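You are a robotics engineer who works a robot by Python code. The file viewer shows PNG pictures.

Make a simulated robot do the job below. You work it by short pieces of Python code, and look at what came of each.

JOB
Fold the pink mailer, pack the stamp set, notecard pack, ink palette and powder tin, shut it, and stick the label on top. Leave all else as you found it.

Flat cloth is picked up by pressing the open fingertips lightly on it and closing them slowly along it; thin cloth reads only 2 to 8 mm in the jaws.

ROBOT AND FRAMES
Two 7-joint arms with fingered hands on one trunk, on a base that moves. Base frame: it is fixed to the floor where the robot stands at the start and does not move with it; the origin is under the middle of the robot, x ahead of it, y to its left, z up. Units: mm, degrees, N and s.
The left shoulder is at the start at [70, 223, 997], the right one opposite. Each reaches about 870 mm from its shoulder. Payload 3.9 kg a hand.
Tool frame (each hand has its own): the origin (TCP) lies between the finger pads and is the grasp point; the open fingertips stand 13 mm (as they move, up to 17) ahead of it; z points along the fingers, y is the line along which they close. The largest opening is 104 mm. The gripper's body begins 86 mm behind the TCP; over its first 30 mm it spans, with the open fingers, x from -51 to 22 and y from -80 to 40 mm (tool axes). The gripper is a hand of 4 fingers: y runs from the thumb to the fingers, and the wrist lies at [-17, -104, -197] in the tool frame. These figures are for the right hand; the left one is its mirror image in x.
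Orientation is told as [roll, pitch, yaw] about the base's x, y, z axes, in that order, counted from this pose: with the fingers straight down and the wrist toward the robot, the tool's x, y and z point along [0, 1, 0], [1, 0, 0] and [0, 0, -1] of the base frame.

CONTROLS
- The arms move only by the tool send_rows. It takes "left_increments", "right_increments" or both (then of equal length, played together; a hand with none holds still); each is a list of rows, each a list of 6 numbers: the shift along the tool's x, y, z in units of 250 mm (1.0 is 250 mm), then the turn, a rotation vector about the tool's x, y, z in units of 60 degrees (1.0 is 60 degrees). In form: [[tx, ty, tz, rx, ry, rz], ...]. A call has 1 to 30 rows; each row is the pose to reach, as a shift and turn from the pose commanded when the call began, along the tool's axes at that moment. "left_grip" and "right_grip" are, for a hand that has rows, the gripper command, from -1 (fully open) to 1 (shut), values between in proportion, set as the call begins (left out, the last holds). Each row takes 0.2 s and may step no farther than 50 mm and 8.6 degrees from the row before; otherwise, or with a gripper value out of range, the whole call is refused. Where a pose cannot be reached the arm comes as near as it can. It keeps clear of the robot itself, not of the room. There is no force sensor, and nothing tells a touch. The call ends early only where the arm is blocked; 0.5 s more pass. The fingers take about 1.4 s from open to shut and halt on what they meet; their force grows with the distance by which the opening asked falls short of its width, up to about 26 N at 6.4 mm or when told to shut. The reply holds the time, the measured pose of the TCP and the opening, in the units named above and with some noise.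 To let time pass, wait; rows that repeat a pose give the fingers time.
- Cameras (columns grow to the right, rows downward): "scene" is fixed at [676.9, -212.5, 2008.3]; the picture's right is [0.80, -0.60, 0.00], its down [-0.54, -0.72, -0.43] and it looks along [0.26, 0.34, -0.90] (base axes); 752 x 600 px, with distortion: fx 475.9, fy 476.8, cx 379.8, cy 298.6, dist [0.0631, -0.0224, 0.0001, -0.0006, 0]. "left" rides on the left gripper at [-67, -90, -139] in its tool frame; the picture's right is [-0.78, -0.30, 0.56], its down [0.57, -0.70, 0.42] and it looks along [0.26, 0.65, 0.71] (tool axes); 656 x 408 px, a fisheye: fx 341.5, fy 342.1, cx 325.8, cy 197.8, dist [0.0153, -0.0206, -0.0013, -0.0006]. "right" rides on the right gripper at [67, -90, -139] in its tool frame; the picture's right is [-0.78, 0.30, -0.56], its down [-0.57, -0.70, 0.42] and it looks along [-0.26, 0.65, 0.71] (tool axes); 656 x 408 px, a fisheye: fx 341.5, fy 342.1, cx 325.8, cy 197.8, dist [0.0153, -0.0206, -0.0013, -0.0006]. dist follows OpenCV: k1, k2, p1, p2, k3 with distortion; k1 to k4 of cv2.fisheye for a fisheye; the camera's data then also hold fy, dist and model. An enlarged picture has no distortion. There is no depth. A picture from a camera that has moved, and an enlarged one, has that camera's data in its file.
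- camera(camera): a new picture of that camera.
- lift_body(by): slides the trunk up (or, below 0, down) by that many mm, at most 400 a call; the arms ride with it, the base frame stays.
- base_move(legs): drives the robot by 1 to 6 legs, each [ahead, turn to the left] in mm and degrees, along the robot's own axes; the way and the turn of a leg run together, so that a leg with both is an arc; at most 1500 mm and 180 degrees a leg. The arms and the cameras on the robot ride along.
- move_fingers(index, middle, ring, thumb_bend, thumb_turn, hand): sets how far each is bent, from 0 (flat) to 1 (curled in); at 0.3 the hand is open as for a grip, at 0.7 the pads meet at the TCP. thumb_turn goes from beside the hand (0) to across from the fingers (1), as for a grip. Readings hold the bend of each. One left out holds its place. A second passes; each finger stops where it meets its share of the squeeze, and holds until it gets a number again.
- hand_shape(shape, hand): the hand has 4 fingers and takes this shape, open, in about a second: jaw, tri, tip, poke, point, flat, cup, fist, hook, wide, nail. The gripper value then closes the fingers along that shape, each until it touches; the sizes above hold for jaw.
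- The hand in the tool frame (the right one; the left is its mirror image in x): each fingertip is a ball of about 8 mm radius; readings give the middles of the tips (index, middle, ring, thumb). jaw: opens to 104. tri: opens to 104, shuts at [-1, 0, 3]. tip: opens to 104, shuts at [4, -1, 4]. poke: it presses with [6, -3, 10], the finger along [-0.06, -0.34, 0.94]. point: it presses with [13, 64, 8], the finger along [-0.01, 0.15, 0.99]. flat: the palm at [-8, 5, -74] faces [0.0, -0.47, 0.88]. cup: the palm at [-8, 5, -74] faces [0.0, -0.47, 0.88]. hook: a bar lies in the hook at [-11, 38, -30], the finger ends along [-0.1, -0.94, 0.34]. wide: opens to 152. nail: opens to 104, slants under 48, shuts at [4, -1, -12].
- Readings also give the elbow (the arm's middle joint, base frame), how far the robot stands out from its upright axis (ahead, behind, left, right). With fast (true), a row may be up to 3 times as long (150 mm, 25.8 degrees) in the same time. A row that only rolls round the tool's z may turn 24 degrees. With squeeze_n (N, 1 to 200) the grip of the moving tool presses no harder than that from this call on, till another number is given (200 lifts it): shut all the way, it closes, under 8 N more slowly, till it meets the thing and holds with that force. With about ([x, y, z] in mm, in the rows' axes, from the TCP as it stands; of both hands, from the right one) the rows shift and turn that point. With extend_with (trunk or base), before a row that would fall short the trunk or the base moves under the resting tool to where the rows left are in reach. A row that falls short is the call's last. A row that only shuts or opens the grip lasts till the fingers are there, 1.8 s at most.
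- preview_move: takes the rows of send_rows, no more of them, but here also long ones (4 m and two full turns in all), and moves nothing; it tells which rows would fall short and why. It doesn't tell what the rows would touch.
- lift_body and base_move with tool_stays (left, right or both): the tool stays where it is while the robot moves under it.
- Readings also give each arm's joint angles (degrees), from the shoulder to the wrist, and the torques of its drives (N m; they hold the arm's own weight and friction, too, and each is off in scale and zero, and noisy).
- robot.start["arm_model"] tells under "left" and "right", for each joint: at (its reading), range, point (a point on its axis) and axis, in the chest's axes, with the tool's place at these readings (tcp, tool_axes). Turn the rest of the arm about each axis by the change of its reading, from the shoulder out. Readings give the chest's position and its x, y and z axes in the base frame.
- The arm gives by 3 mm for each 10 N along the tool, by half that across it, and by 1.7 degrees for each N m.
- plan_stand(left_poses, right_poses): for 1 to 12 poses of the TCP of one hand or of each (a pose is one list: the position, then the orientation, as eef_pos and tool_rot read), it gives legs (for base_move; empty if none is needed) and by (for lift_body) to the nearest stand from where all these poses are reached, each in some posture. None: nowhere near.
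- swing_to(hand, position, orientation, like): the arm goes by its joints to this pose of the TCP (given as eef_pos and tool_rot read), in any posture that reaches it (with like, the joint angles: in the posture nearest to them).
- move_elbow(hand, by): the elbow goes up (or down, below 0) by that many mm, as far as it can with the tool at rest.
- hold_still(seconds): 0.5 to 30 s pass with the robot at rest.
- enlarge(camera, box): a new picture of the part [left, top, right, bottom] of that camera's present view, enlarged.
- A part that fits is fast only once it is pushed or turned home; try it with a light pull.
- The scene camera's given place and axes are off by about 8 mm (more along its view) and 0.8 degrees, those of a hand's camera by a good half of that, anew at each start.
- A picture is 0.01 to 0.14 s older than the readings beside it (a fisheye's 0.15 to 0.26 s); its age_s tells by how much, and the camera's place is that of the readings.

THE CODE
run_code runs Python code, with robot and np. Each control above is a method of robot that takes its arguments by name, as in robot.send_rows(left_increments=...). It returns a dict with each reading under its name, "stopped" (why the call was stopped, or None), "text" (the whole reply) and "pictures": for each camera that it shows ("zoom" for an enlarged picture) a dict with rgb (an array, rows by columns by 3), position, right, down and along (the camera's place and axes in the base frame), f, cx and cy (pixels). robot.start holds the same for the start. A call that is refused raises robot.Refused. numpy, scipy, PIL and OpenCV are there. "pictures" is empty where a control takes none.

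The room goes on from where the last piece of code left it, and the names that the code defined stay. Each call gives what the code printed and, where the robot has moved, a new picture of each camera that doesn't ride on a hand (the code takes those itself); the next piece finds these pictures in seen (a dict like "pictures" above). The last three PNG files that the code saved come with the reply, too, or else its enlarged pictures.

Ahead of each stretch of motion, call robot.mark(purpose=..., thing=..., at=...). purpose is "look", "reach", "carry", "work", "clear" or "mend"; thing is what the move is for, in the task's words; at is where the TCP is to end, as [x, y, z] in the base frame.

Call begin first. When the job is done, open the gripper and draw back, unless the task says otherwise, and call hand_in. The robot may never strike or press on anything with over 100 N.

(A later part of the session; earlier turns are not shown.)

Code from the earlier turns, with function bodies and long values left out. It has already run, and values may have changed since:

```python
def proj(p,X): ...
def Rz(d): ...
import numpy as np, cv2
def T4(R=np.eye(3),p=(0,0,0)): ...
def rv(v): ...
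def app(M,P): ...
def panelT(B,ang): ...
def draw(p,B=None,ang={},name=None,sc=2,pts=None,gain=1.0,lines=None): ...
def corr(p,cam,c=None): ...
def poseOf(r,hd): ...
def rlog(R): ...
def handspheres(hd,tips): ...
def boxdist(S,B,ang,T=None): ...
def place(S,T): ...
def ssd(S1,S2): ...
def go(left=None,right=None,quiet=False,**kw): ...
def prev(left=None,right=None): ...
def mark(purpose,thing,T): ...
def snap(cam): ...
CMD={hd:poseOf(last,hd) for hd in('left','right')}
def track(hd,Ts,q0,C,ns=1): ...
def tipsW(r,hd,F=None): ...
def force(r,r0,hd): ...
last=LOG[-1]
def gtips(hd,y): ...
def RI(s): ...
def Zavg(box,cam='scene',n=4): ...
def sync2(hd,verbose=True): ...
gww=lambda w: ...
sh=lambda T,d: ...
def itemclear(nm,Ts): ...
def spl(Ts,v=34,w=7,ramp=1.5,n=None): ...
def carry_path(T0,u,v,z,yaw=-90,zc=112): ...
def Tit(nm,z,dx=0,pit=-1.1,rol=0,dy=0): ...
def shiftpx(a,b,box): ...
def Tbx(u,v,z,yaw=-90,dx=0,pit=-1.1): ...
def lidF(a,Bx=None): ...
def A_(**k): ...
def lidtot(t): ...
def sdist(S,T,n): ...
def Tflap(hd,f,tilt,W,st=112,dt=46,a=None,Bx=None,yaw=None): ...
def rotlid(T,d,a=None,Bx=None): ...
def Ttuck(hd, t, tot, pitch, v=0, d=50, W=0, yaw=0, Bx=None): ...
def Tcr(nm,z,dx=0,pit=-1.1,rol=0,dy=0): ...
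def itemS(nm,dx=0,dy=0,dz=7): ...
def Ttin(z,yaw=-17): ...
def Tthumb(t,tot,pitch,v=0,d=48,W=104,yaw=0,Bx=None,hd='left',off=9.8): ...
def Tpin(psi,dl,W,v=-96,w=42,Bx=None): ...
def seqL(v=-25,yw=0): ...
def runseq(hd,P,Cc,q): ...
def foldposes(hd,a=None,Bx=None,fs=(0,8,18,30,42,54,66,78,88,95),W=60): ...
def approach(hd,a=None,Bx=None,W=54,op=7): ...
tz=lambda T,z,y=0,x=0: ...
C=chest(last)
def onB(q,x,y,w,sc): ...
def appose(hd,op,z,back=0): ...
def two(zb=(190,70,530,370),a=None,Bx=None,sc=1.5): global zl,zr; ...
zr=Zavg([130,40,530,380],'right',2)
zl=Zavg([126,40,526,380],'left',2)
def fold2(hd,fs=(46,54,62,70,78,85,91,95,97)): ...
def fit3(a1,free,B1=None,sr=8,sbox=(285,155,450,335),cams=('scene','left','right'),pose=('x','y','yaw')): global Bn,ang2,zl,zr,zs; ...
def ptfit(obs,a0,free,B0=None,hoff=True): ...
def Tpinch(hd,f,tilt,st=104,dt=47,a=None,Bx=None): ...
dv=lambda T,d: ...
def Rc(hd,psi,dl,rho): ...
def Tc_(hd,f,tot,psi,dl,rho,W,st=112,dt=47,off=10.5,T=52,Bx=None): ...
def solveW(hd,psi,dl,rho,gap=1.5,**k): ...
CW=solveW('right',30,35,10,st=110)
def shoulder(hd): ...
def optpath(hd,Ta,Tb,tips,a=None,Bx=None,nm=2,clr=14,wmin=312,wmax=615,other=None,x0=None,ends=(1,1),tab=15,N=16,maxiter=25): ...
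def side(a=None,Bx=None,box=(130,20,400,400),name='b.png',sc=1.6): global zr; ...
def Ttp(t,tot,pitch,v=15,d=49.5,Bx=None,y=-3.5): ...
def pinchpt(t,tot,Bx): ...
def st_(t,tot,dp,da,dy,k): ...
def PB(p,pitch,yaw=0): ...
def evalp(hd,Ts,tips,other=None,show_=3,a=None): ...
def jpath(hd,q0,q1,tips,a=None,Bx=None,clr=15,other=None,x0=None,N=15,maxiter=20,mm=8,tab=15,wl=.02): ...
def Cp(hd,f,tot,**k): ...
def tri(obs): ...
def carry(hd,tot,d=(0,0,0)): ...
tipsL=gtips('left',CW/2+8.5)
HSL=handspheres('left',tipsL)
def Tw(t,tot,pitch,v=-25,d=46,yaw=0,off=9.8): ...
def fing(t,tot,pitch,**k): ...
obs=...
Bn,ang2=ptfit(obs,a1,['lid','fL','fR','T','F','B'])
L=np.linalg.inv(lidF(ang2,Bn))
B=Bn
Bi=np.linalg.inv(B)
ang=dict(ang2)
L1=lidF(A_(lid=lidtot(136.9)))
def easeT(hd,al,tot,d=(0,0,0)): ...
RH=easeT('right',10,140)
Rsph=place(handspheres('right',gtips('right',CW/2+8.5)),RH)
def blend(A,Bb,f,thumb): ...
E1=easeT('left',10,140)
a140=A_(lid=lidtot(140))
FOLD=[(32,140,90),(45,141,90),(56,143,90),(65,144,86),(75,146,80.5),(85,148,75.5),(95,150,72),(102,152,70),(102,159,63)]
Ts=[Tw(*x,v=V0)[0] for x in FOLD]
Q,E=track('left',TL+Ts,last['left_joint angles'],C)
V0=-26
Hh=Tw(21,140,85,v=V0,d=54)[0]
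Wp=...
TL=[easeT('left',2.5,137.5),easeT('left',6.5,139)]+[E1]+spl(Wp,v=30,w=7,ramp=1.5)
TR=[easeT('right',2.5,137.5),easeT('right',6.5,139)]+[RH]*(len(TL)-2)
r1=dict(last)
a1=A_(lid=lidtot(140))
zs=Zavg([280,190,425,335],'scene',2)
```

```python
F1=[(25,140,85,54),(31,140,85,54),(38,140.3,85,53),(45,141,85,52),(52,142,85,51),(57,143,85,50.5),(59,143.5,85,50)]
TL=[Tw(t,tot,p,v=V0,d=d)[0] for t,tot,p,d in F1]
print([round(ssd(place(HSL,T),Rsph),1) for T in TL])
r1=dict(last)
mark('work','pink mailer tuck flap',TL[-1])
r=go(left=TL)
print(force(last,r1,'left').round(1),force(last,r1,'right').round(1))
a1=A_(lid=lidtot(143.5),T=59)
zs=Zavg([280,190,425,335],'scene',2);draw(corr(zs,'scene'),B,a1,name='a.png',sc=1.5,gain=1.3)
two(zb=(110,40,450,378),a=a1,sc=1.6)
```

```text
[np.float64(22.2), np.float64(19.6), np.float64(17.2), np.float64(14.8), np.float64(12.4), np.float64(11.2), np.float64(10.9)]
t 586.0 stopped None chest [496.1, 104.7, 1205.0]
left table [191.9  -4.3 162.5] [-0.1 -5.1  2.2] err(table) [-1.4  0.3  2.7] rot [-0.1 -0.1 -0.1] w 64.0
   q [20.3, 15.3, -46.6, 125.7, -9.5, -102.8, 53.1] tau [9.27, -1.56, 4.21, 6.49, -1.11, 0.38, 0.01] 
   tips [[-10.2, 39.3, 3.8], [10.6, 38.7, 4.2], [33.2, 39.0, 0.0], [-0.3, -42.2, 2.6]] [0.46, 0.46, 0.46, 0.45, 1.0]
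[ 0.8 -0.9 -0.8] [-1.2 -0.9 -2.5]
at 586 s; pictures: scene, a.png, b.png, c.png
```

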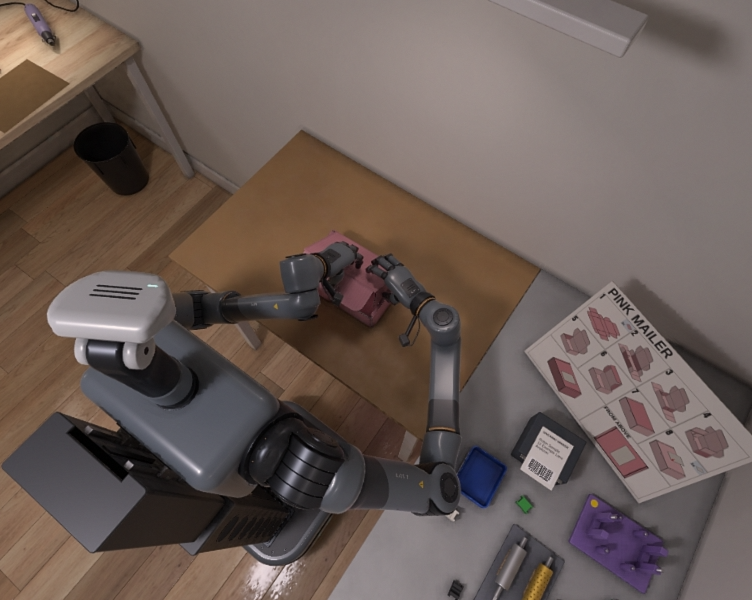

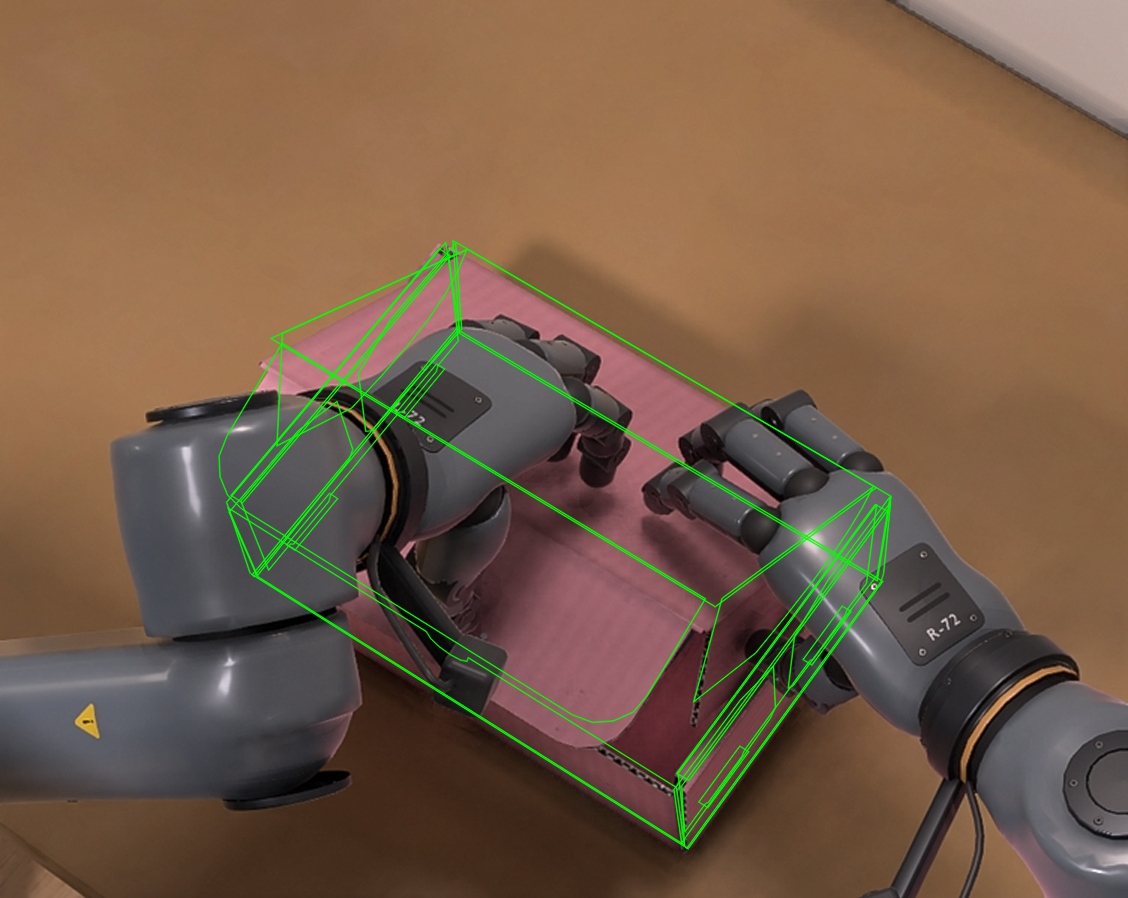

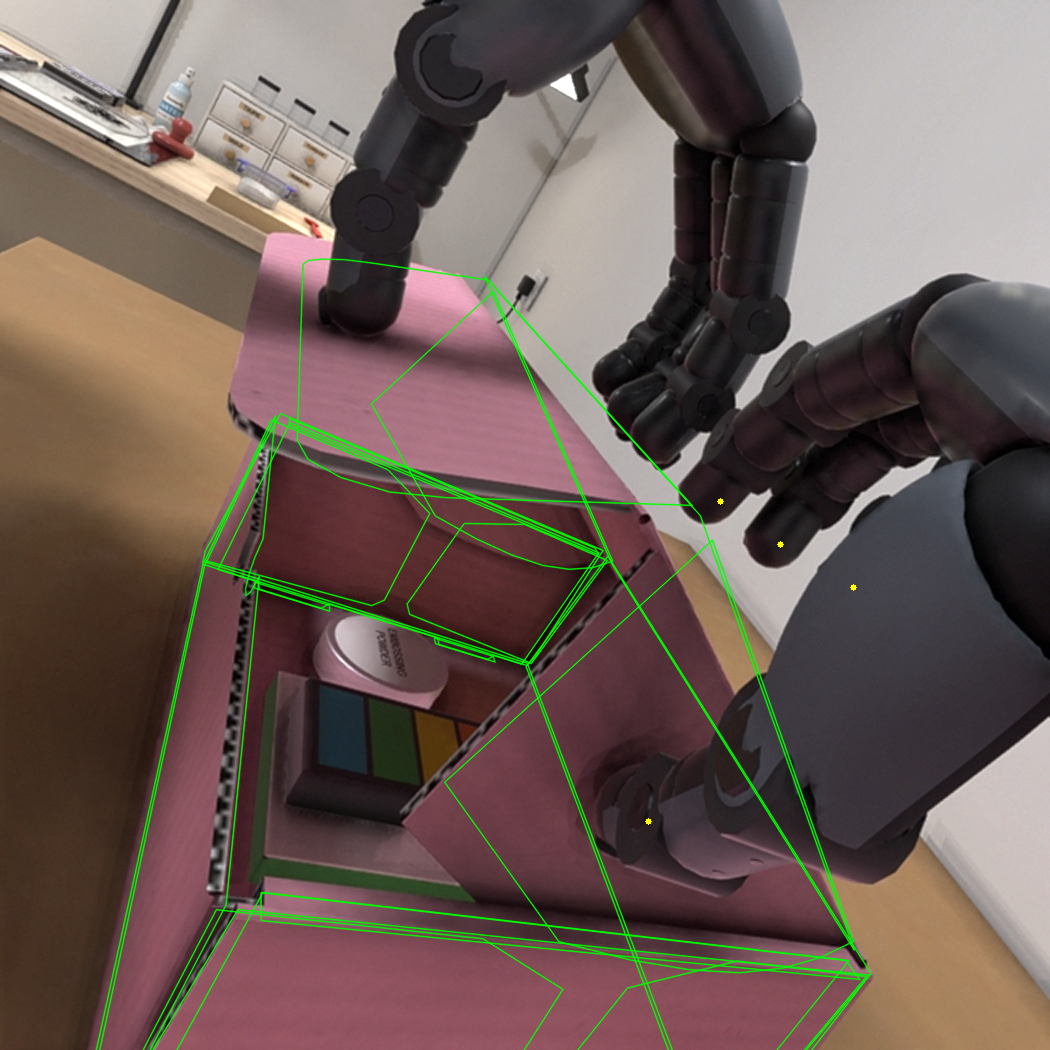

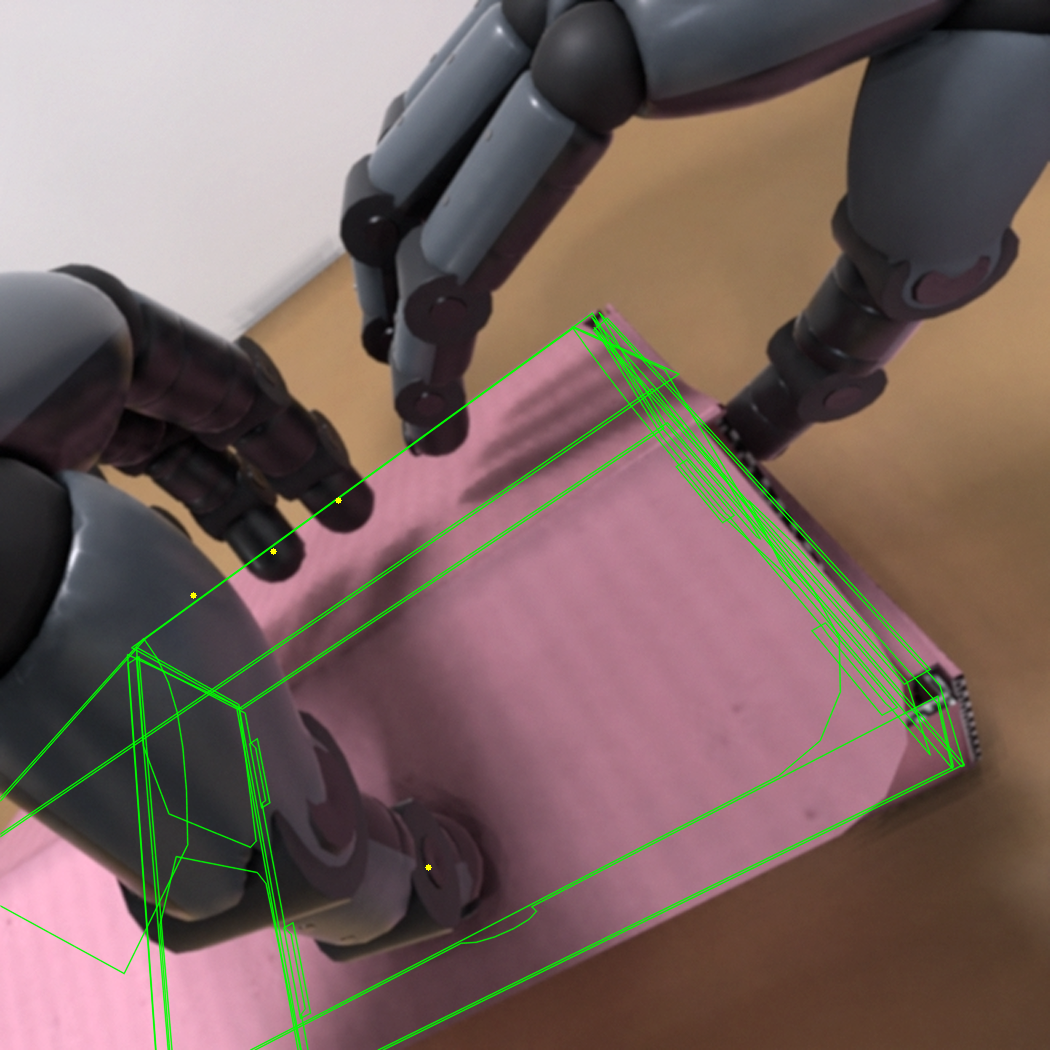

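```python
obs=[(zs,'scene',1.5,[('lid',(304.7,109.7),(262,364)),('lid',(304.7,-109.7),(708,629)),('F',(-151,-117.5),(678,792)),('F',(-78.5,-117.5),(685,851)),('fR',(276,-172.7),(694,724)),('T',(371,-82.5),(565,745))]),
(zr,'right',1.6,[('fR',(276,-172.7),(405,818)),('fR',(298,-109.7),(652,551)),('lid',(304.7,-109.7),(645,517)),('T',(371,-82.5),(231,400)),('T',(371,82.5),(267,238)),('F',(-151,-117.5),(214,890))]),
(zl,'left',1.6,[('lid',(304.7,-109.7),(722,409)),('T',(371,-82.5),(845,830))])]
Bn,ang2=ptfit(obs,A_(lid=lidtot(148),T=43),['lid','fR','T','F'])
print(ang2['B']+ang2['lid'])
Tt=panelT(Bn,ang2)['T'];print(app(np.linalg.inv(Tt),tipsW(last,'left')[3])-[304.7,0,0],app(np.linalg.inv(Bn),tipsW(last,'left')).round(1))
draw(corr(zr,'right'),Bn,ang2,name='b.png',sc=1.6,gain=1.4,pts=tipsW(last,'left'))
z2=Zavg([190,90,340,240],'right',3);draw(corr(z2,'right'),None,name='c.png',sc=1.4,gain=1.8,pts=tipsW(last,'left'))
```

```text
(array([238.4,  21.8,   1.7]), array([0. , 0. , 2.1])) {'lid': 60.8, 'fR': 89.1, 'T': 49.4, 'F': 89.9} res [0.1, -0.6, -0.4, 0.1, -0.2, -0.3, -1.0, 0.7, 0.2, -0.3, -1.4, -1.7, -1.5, 0.2, 1.3, 0.3, 0.1, 1.3, -0.9, 0.2, -0.6, -0.2, -0.2, 3.1, -0.2, -0.7, -2.1, 0.0]
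146.45920190731536
[ 44.  -24.7 -11.2] [[ -8.  -34.5 160.5]
 [ -8.6 -13.7 160. ]
 [ -8.7   8.9 164.2]
 [-89.3 -24.7 154.5]]
at 586 s; pictures: b.png, c.png
```

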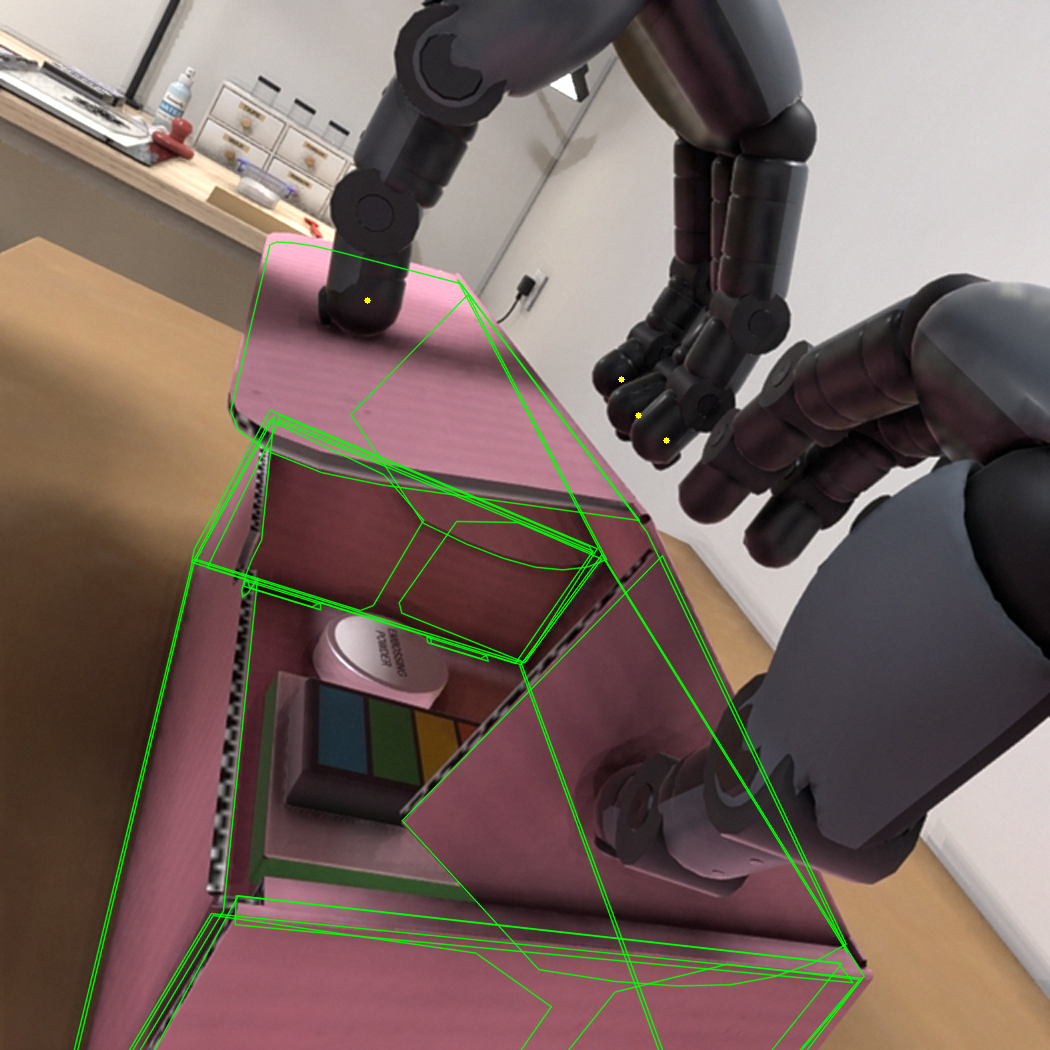

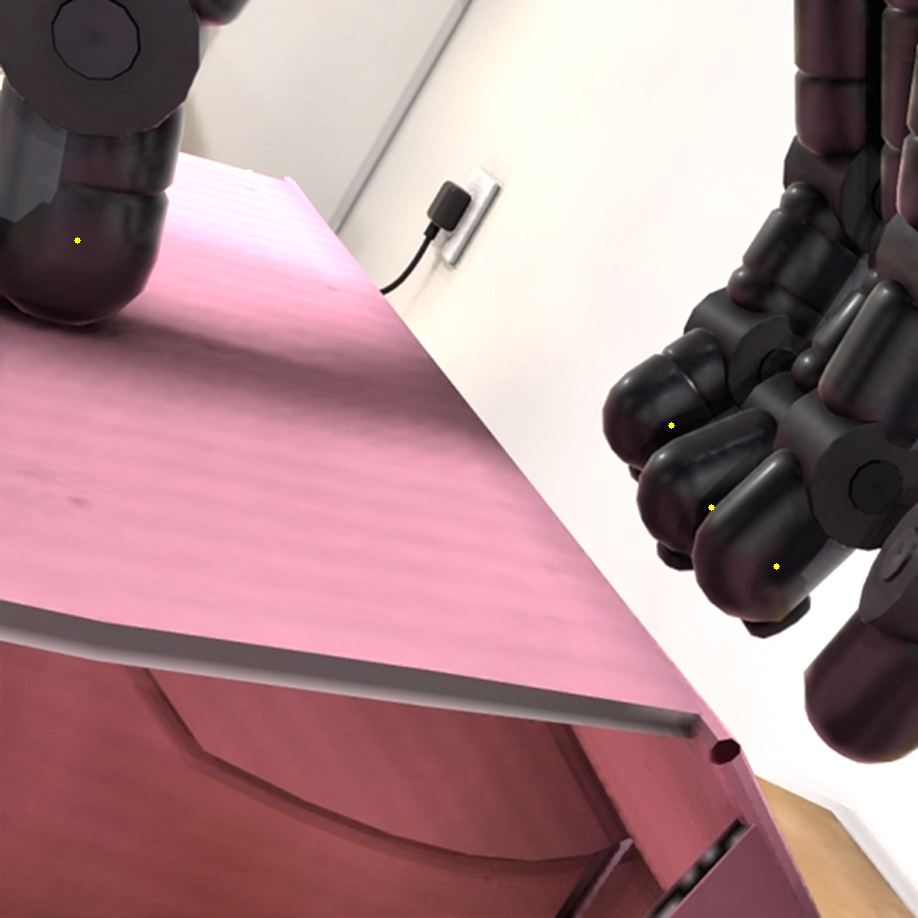

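```python
Bn,ang2=ptfit(obs,A_(lid=lidtot(148),T=43),['lid','fR','T'])
print(ang2['B']+ang2['lid'])
Tt=panelT(Bn,ang2)['T'];print(app(np.linalg.inv(Tt),tipsW(last,'left')[3])-[304.7,0,0])
H0=app(Bi@lidF(ang),[0,0,0])[[0,2]];print(H0)
def sim(Ts,th,t,c=.15,mu=.8,Mf=100,cf=1e3,k=6.8,rt=32,thmax=140,settle=.7,T0=None,dtr=.2,trace=False):
    X=np.array([np.r_[app(Bi@T,tipsL[3])[[0,2]]-H0,app(Bi@T,tipsL[1])[[0,2]]-H0,np.arctan2((Bi@T)[2,2],(Bi@T)[0,2])] for T in [T0]+list(Ts)])
    tt=np.arange(len(X))*dtr;dt=.004;th=np.radians(th);t=np.radians(t);kk=k*57.3;out=[]
    rl=np.radians(85.7+.64*(thmax-85.7)-8.3);rt=np.radians(rt);x0=X[0].copy()
    for s in np.arange(dt,tt[-1]+settle,dt):
        xt=np.array([np.interp(s,tt,X[:,i]) for i in range(5)]);x=x0+(xt-x0)*dt/.08;vx=(x-x0)/dt;x0=x
        el=np.array([np.cos(th),np.sin(th)]);nl=np.array([el[1],-el[0]]);e=np.array([np.cos(th+t),np.sin(th+t)]);n=np.array([e[1],-e[0]])
        q=x[:2]-153.7*el;d=q@e;pen=9.8-q@n;arm=np.array([d+153.7*np.cos(t),d]);Jt=np.array([153.7*np.sin(t),0])
        pf=9.5-x[2:4]@nl;sf=x[2:4]@el
        if d<0 or d>68: return ('off',round(np.degrees(th)),round(np.degrees(t)),round(d))
        kc=2.;Fn=kc*max(pen,0);Ff=3*max(pf,0)
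        g=Fn*arm+np.array([Ff*sf,0])-kk*np.array([th-rl,t-rt])+np.array([20,0])
        K=kk*np.eye(2)+(kc*np.outer(arm,arm) if pen>0 else 0)+(np.diag([3*sf*sf,0]) if pf>0 else 0)
        vb=vx[:2]@e+9*vx[4];D=np.eye(2)*8+K*dt;w=np.zeros(2);ce=c;cfe=cf
        for it in range(6):
            w=np.linalg.solve(D+(ce*np.outer(Jt,Jt) if pen>0 else 0)+np.diag([cfe,0]),g+(ce*vb*Jt if pen>0 else 0))
            ce=min(c,mu*Fn/max(abs(vb-Jt@w),1e-6));cfe=min(cf,Mf/max(abs(w[0]),1e-6))
        th+=w[0]*dt;t+=w[1]*dt
        rl=max(rl,np.radians(85.7+.64*(np.degrees(th)-85.7)-8.3));rt=max(rt,np.radians(.64*np.degrees(t)-14.7))
        out.append((round(s,2),round(np.degrees(th),1),round(np.degrees(t),1),round(d,1),round(Fn,1),round(Ff,1)))
    return out[24::50]+[out[-1]] if trace else out[-1]
TF1=[sh(Tw(t,tot,p,v=V0,d=d)[0],[-2,0,1]) for t,tot,p,d in F1]
HY=[dict(c=c,mu=mu,Mf=Mf,cf=cf) for c,mu,Mf,cf in [(.15,.8,100,1e3),(.15,.8,150,1e5),(.08,.8,150,1e5),(.08,.8,60,1e3),(.3,.8,0,0.01),(5,.2,100,1e5),(5,.35,50,1e5),(5,.5,0,.01),(5,.8,0,.01)]]
for hy in HY: print(hy,[float(x) if not isinstance(x,str) else x for x in sim(TF1,139.5,32,T0=Hh,**hy)])
```

```text
(array([239.8,  22.3,   1.7]), array([0. , 0. , 2.2])) {'lid': 61.4, 'fR': 90.3, 'T': 47.5} res [0.2, -0.4, -0.3, 0.0, -0.8, 0.4, -0.6, 0.0, -0.1, -1.0, -1.3, -1.9, -0.9, 0.4, 1.1, 1.5, -0.1, 2.6, -0.4, 0.3, -0.7, -0.3, -2.7, 2.7, -0.7, -0.3, -2.6, -0.3]
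147.06242055082495
[ 44.4 -24.9 -11.7]
[83.9 71.5]
{'c': 0.15, 'mu': 0.8, 'Mf': 100, 'cf': 1000.0} [2.1, 145.7, 49.4, 47.9, 2.4, 0.0]
{'c': 0.15, 'mu': 0.8, 'Mf': 150, 'cf': 100000.0} [2.1, 143.5, 55.5, 52.1, 3.1, 0.0]
{'c': 0.08, 'mu': 0.8, 'Mf': 150, 'cf': 100000.0} [2.1, 143.3, 55.9, 52.5, 3.1, 0.0]
{'c': 0.08, 'mu': 0.8, 'Mf': 60, 'cf': 1000.0} [2.1, 147.9, 42.8, 44.5, 1.6, 0.0]
{'c': 0.3, 'mu': 0.8, 'Mf': 0, 'cf': 0.01} [2.1, 145.5, 50.0, 48.3, 2.5, 0.0]
{'c': 5, 'mu': 0.2, 'Mf': 100, 'cf': 100000.0} [2.1, 143.5, 55.4, 52.1, 3.1, 0.0]
{'c': 5, 'mu': 0.35, 'Mf': 50, 'cf': 100000.0} [2.1, 143.9, 54.3, 51.2, 3.0, 0.0]
{'c': 5, 'mu': 0.5, 'Mf': 0, 'cf': 0.01} [2.1, 142.6, 57.6, 53.9, 3.2, 0.0]
{'c': 5, 'mu': 0.8, 'Mf': 0, 'cf': 0.01} [2.1, 142.4, 58.2, 54.3, 3.3, 0.0]
at 586 s; pictures: none, as the robot has not moved
```

```python
print(last['t'] if 't' in last else None, last['left_eef_pos'], last['right_eef_pos'])
HY=[dict(c=c,mu=mu,Mf=Mf,cf=cf) for c,mu,Mf,cf in [(.15,.8,60,1e3),(.11,.8,100,1e3),(.2,.8,0,.01),(.08,.8,80,1e3),(.05,.8,90,1e5),(5,.3,0,.01),(5,.38,0,.01),(5,.15,60,1e5),(5,.05,90,1e5)]]
fl=lambda o:[float(x) if not isinstance(x,str) else x for x in o]
for hy in HY: print(hy,fl(sim(TF1,139.5,32,T0=Hh,**hy)))
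```

```text
586.0 [946.0, 272.5, 962.5] [1009.4, 219.3, 936.6]
{'c': 0.15, 'mu': 0.8, 'Mf': 60, 'cf': 1000.0} [2.1, 146.3, 47.8, 47.0, 2.3, 0.0]
{'c': 0.11, 'mu': 0.8, 'Mf': 100, 'cf': 1000.0} [2.1, 146.5, 47.0, 46.5, 2.2, 0.0]
{'c': 0.2, 'mu': 0.8, 'Mf': 0, 'cf': 0.01} [2.1, 146.8, 46.1, 46.1, 2.1, 0.0]
{'c': 0.08, 'mu': 0.8, 'Mf': 80, 'cf': 1000.0} [2.1, 147.6, 43.8, 44.9, 1.8, 0.0]
{'c': 0.05, 'mu': 0.8, 'Mf': 90, 'cf': 100000.0} [2.1, 146.3, 47.8, 47.0, 2.3, 0.0]
{'c': 5, 'mu': 0.3, 'Mf': 0, 'cf': 0.01} [2.1, 147.4, 44.4, 45.2, 1.9, 0.0]
{'c': 5, 'mu': 0.38, 'Mf': 0, 'cf': 0.01} [2.1, 144.5, 52.8, 50.2, 2.8, 0.0]
{'c': 5, 'mu': 0.15, 'Mf': 60, 'cf': 100000.0} [2.1, 146.4, 47.3, 46.7, 2.2, 0.0]
{'c': 5, 'mu': 0.05, 'Mf': 90, 'cf': 100000.0} [2.1, 146.5, 47.0, 46.5, 2.2, 0.0]
at 586 s; pictures: none, as the robot has not moved
```

```python
B=Bn@T4(np.eye(3),[1.2,.4,0]);Bi=np.linalg.inv(B);ang=dict(ang2);ang['fR']=91
H0=app(Bi@lidF(ang),[0,0,0])[[0,2]]
HY=[dict(c=c,mu=mu,Mf=Mf,cf=cf) for c,mu,Mf,cf in [(.15,.8,60,1e3),(.11,.8,100,1e3),(.22,.8,0,.01),(.05,.8,90,1e5),(5,.33,0,.01),(5,.24,30,1e5),(5,.15,60,1e5)]]
Tnow=poseOf(last,'left') if 'poseOf' in globals() else CMD['left']
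def fold(n,d0,d1,th0=145,th1=151,t0=51,t1=103,p0=85,p1=71):
    fs=np.linspace(0,1,n+1)[1:]
    return [Tw(t0+(t1-t0)*f,th0+(th1-th0)*f,p0+(p1-p0)*f,v=V0,d=d0+(d1-d0)*f)[0] for f in fs]
def repos(d0,th0=145,t0=51,n=10):
    Te=Tw(t0,th0,85,v=V0,d=d0)[0];return [T4(Te[:3,:3],Tnow[:3,3]+(Te[:3,3]-Tnow[:3,3])*f) for f in np.linspace(0,1,n+1)[1:]]+[Te]*4
for d0,t0 in [(57,53),(61,56)]:
    print('repos',d0,[fl(sim(repos(d0,t0=t0),147,47.3,T0=Tnow,thmax=147,**hy))[1:4] for hy in HY])
    for n in (2,3,5):
      for d1 in (46,):
        print(n,d1,[fl(sim(repos(d0,t0=t0)+fold(n,d0,d1,t0=t0),147,47.3,T0=Tnow,thmax=147,**hy))[0:4] for hy in HY])
```

```text
repos 57 [[149.1, 40.1, 50.4], [149.1, 40.3, 50.4], [149.1, 40.1, 50.4], [147.6, 44.9, 52.7], [149.5, 38.9, 49.8], [149.1, 40.3, 50.4], [148.6, 41.7, 51.1]]
2 46 [[3.9, 155.1, 94.7, 35.6], [3.9, 155.5, 94.3, 34.7], [3.9, 154.9, 95.0, 36.3], [3.9, 156.9, 92.3, 30.8], [3.9, 153.7, 96.2, 39.4], [3.9, 164.1, 66.1, 12.7], [3.9, 170.3, 32.8, 1.9]]
3 46 [[4.1, 155.9, 93.7, 33.4], [4.1, 156.5, 93.0, 31.9], [4.1, 155.5, 94.2, 34.5], [4.1, 170.2, 37.5, 1.3], [4.1, 153.9, 96.0, 38.8], [4.1, 161.3, 80.9, 19.4], [4.1, 170.3, 32.8, 1.9]]
5 46 [[4.5, 158.2, 90.3, 27.5], [4.5, 160.2, 85.8, 22.3], [4.5, 157.2, 92.0, 30.2], [4.5, 170.3, 32.7, 1.9], [4.5, 154.3, 95.6, 37.7], [4.5, 161.2, 81.6, 19.8], [4.5, 170.3, 32.7, 1.9]]
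repos 61 [[150.3, 40.4, 52.0], [150.3, 40.6, 52.1], [150.3, 40.4, 52.0], [148.4, 46.2, 55.0], [150.7, 39.2, 51.4], [150.2, 40.8, 52.1], [149.7, 42.4, 53.0]]
2 46 [[3.9, 154.5, 95.5, 37.4], [3.9, 154.8, 95.1, 36.6], [3.9, 154.1, 95.8, 38.3], [3.9, 155.3, 94.6, 35.3], [3.9, 153.1, 96.8, 41.1], [3.9, 156.1, 93.5, 33.0], [3.9, 170.3, 32.8, 1.9]]
3 46 [[4.1, 155.2, 94.7, 35.5], [4.1, 155.7, 94.1, 34.2], [4.1, 154.7, 95.1, 36.6], [4.1, 158.2, 90.2, 27.6], [4.1, 153.3, 96.6, 40.6], [4.1, 156.5, 93.0, 31.9], [4.1, 161.2, 81.5, 19.8]]
5 46 [[4.5, 157.1, 92.2, 30.4], [4.5, 158.6, 89.5, 26.4], [4.5, 156.2, 93.4, 32.8], [4.5, 170.3, 32.7, 1.9], [4.5, 153.6, 96.3, 39.6], [4.5, 156.7, 92.7, 31.4], [4.5, 160.1, 85.3, 22.4]]
at 586 s; pictures: none, as the robot has not moved
```

```python
tipsR=gtips('right',CW/2+8.5)
TP,_,HSR=Tpin(35,48,CW)
print(app(Bi@TP,tipsR).round(1).tolist())
def blendR(f,idx):
    R=rv(rlog(TP[:3,:3]@RH[:3,:3].T)*f)@RH[:3,:3];return T4(R,app(B,idx)-R@tipsR[0])
i0=app(Bi@RH,tipsR[0]);i1=app(Bi@TP,tipsR[0]);print(i0.round(),i1.round())
Wp=[CMD['right'],blendR(.2,i0+[28,-20,2]),blendR(.6,[72,-98,132]),blendR(.92,[102,-92,85]),blendR(1,i1+[6,-1,3]),TP]
TR=spl(Wp,v=24,w=6,ramp=2.2)
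n=len(TR)
Te=Tw(41,143.5,85,v=V0,d=57)[0]
TL=[T4(Te[:3,:3],CMD['left'][:3,3]+(Te[:3,3]-CMD['left'][:3,3])*f) for f in np.linspace(0,1,n+1)[1:]]
Q=evalp('right',TR,tipsR,other=[place(HSL,T) for T in TL],a=A_(lid=lidtot(145)))
print([round(min(v.min() for v in boxdist(place(HSR,T),B,A_(lid=lidtot(145))).values()),1) for T in TR])
print(app(Bi@TL[0],tipsL[3]).round(1),app(Bi@Te,tipsL[3]).round(1))
print([fl(sim(TL,147,47.3,T0=Tnow,thmax=147,**hy))[1:4] for hy in HY+[dict(c=5,mu=.8,Mf=150,cf=1e5)]])
prev(left=TL,right=TR)
```

```text
[[93.1, -83.5, 56.2], [102.1, -96.4, 42.0], [113.1, -112.1, 30.1], [33.1, -136.6, 51.0]]
[ -5. -63. 160.] [ 93. -84.  56.]
right 12 [[20, 46, -34, 91, -53, 45, 101], [29, 50, -39, 84, -53, 46, 119], [39, 48, -48, 72, -54, 49, 135], [47, 41, -56, 56, -54, 53, 147]] [ 46.  40. -57.  56. -55.  52. 148.] E 0.0 dq 7.0
right box 1 ('B', 11, 0) table 24 clutter 122 other 14 jm 24
[np.float64(8.3), np.float64(16.9), np.float64(25.7), np.float64(31.1), np.float64(35.4), np.float64(35.2), np.float64(32.0), np.float64(26.3), np.float64(20.3), np.float64(9.3), np.float64(6.2), np.float64(1.5)]
[-89.  -25.5 154.1] [-97.2 -26.  168.2]
[[144.2, 38.4, 56.1], [144.2, 38.5, 56.1], [144.0, 38.9, 56.3], [145.6, 34.1, 54.3], [144.2, 38.3, 56.1], [144.6, 37.2, 55.6], [145.0, 36.1, 55.1], [146.8, 32.0, 52.9]]
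every row is in reach
at 586 s; pictures: scene
```

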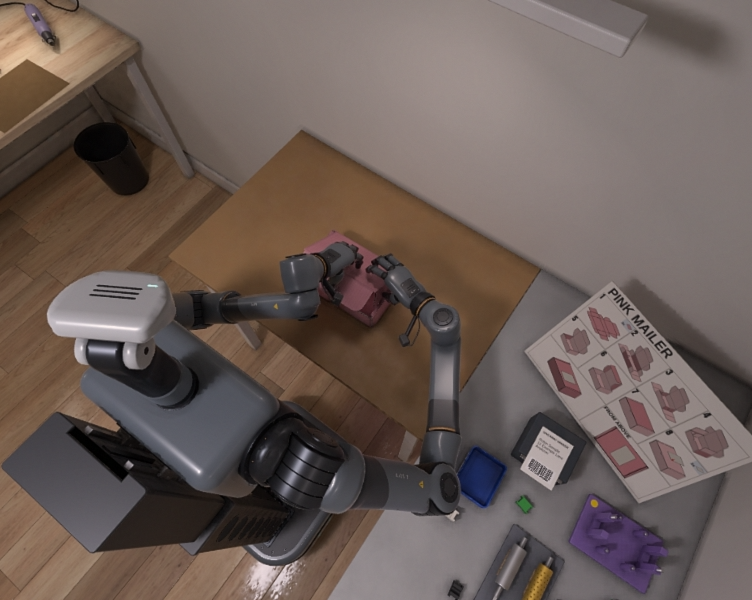

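```python
r1=dict(last)
mark('reach','pink mailer back wall',TR[-1])
r=go(left=TL,right=TR)
a1=A_(lid=lidtot(144.3),T=38.5)
zs=Zavg([280,190,425,335],'scene',2);draw(corr(zs,'scene'),B,a1,name='a.png',sc=1.5,gain=1.3)
zr=Zavg([190,0,570,380],'right',2);draw(corr(zr,'right'),B,a1,name='b.png',sc=1.6,gain=1.3,pts=tipsW(last,'right'))
zl=Zavg([206,68,546,408],'left',2);draw(corr(zl,'left'),B,a1,name='c.png',sc=1.6,gain=1.3,pts=tipsW(last,'left'))
```

```text
t 588.9 stopped None chest [496.5, 104.9, 1205.0]
left table [183.9  -5.5 177.2] [-0.1 -5.   2.2] err(table) [-0.5 -0.   2. ] rot [ 0.  -0.1  0.1] w 61.4
   q [21.3, 14.3, -46.6, 127.4, -9.7, -105.8, 52.6] tau [9.95, -2.29, 3.16, 6.87, -0.99, 0.4, 0.06] 
   tips [[-10.2, 39.3, 3.8], [10.6, 38.7, 4.2], [33.2, 39.0, 0.0], [0.6, -39.8, 1.4]] [0.46, 0.46, 0.46, 0.48, 0.99]
right table [314.7 -91.2  53.4] [42.  -0.2 37.4] err(table) [ 2.8 -1.9 -0.6] rot [-0.1  0.  -0.2] w 61.6
   q [46.0, 40.3, -57.6, 55.9, -53.5, 52.4, 147.3] tau [21.72, 7.28, 11.07, 2.2, 1.37, -0.09, -0.04] 
   tips [[9.6, 38.2, 3.7], [-10.7, 39.5, 4.8], [-33.2, 39.1, 1.0], [0.0, -39.3, 3.1]] [0.46, 0.46, 0.46, 0.47, 1.0]
at 589 s; pictures: scene, a.png, b.png, c.png
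```

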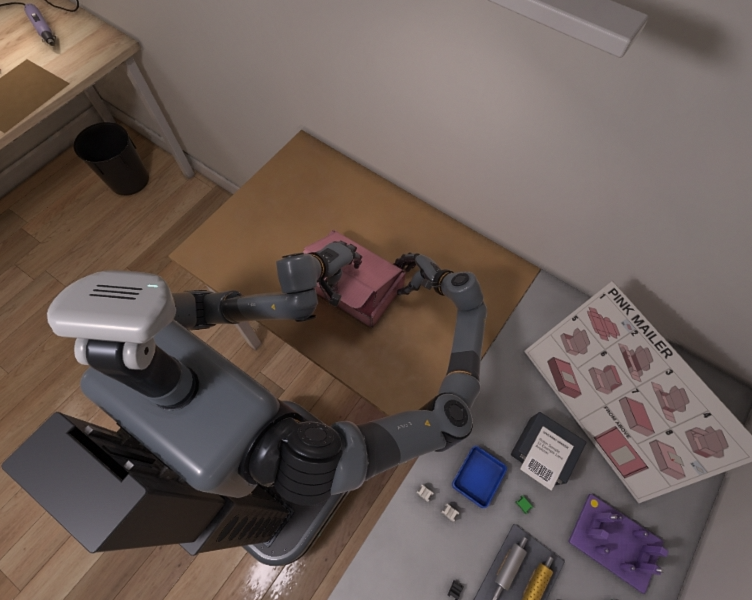

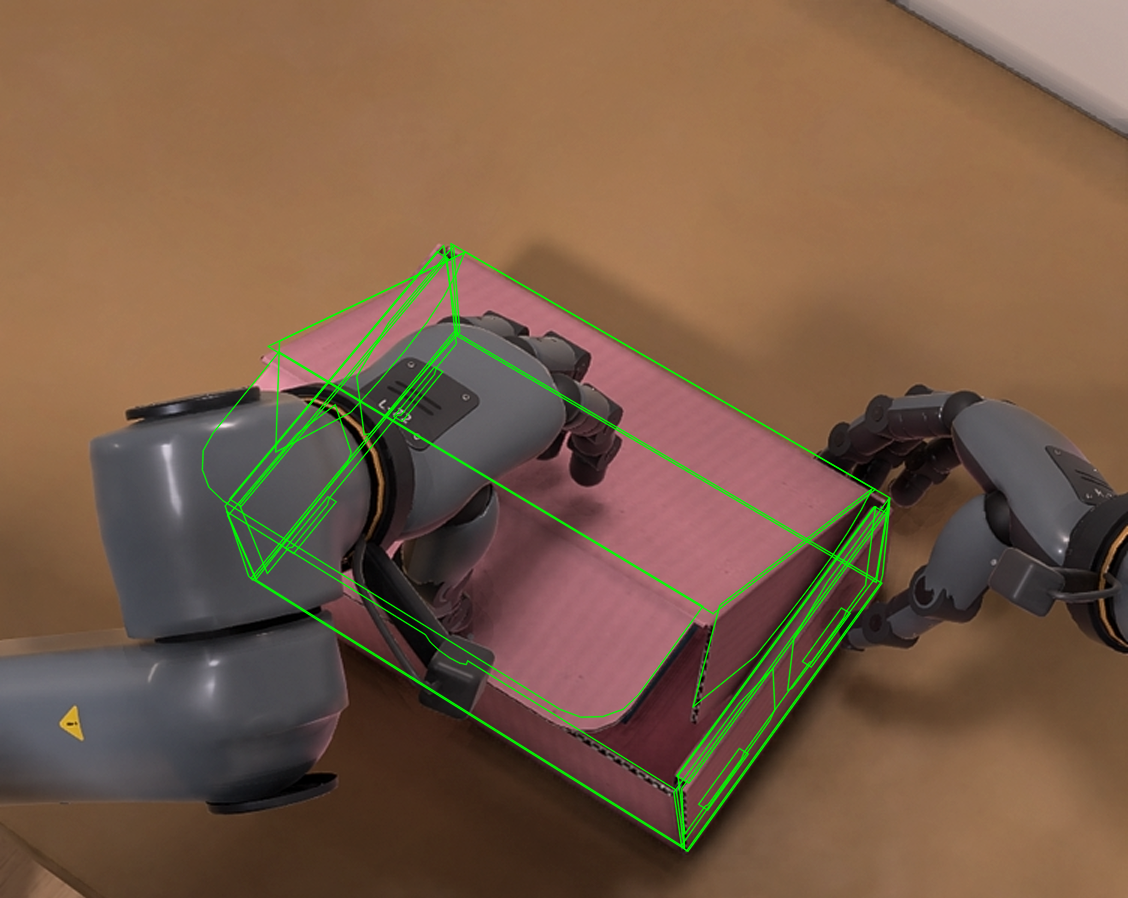

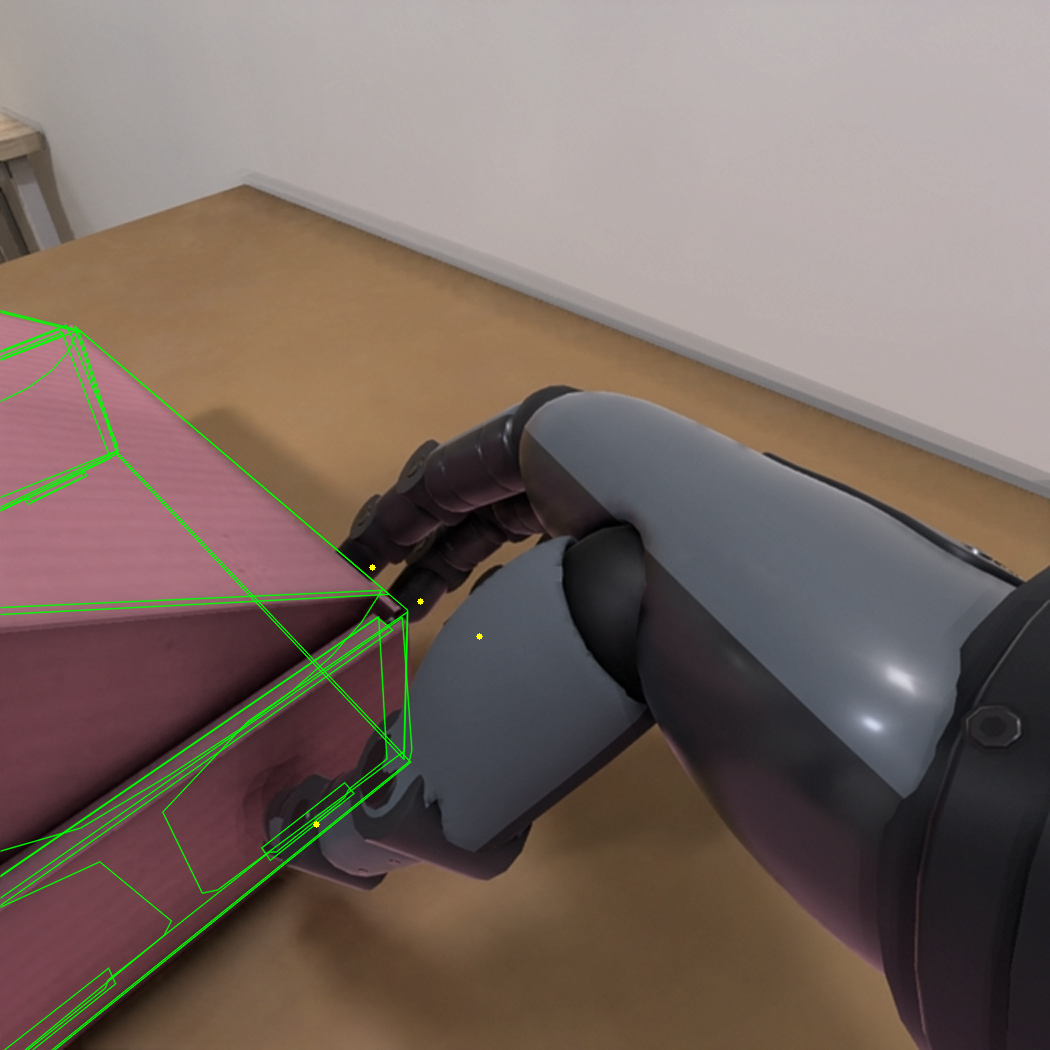

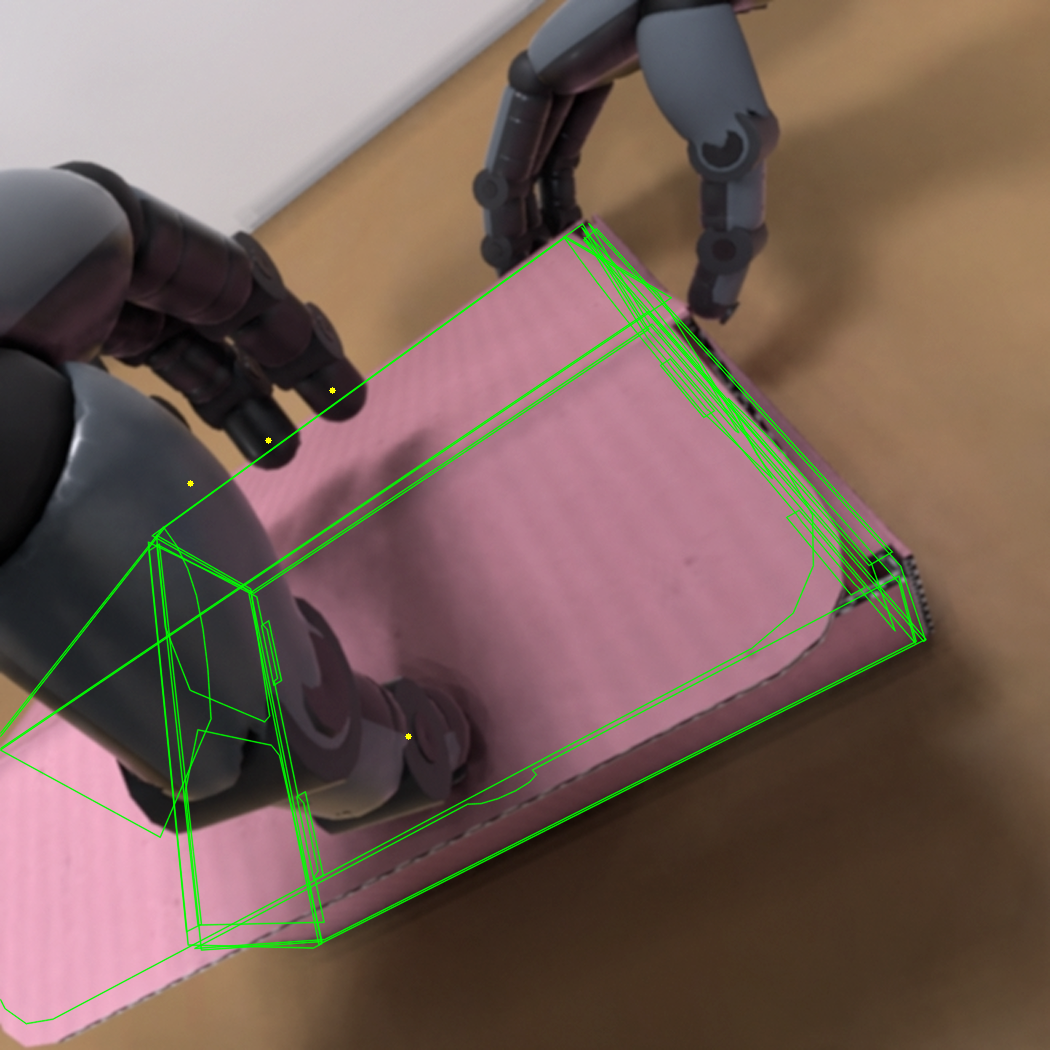

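```python
obs=[(zs,'scene',1.5,[('lid',(304.7,109.7),(263,359)),('lid',(304.7,-109.7),(710,624)),('F',(-151,-117.5),(678,792)),('F',(-78.5,-117.5),(685,851)),('fR',(276,-172.7),(695,721)),('T',(371,-82.5),(560,723))]),
(zl,'left',1.6,[('lid',(304.7,-109.7),(692,316)),('T',(371,-82.5),(775,673)),('T',(371,82.5),(60,1043)),('F',(-151,-117.5),(912,558))])]
Bn,ang2=ptfit(obs,A_(lid=lidtot(146),T=33),['lid','T'])
print(ang2['B']+ang2['lid'])
Tt=panelT(Bn,ang2)['T'];print(app(np.linalg.inv(Tt),tipsW(last,'left')[3])-[304.7,0,0])
print(app(np.linalg.inv(Bn),tipsW(last,'right')).round(1).tolist())
zr=Zavg([0,0,400,400],'right',2);draw(corr(zr,'right'),Bn,ang2,name='b.png',sc=1.6,gain=1.3,pts=tipsW(last,'left'))
P=proj(corr(snap('right'),'right'),tipsW(last,'left')[3])[0];print(P)
z2=Zavg([int(max(P[0]-50,0)),int(max(P[1]-45,0)),int(max(P[0]-50,0))+110,int(max(P[1]-45,0))+110],'right',3);draw(corr(z2,'right'),None,name='c.png',sc=1.4,gain=1.6,pts=tipsW(last,'left'))
```

```text
(array([240.4,  22.3,   1.7]), array([0. , 0. , 2.6])) {'lid': 61.5, 'T': 31.2} res [0.0, 0.9, -0.2, 0.8, -0.2, 0.0, -0.1, -0.4, -0.1, -0.8, -0.9, -0.6, 0.7, -0.5, 0.9, -1.7, 0.2, -0.1, -1.3, 3.4]
147.1726641402797
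[ 52.5 -24.3 -15.1]
[[95.0, -87.0, 55.5], [104.2, -98.0, 41.1], [114.9, -114.1, 28.9], [35.6, -137.4, 49.3]]
[-52.6 171. ]
at 589 s; pictures: b.png, c.png
```

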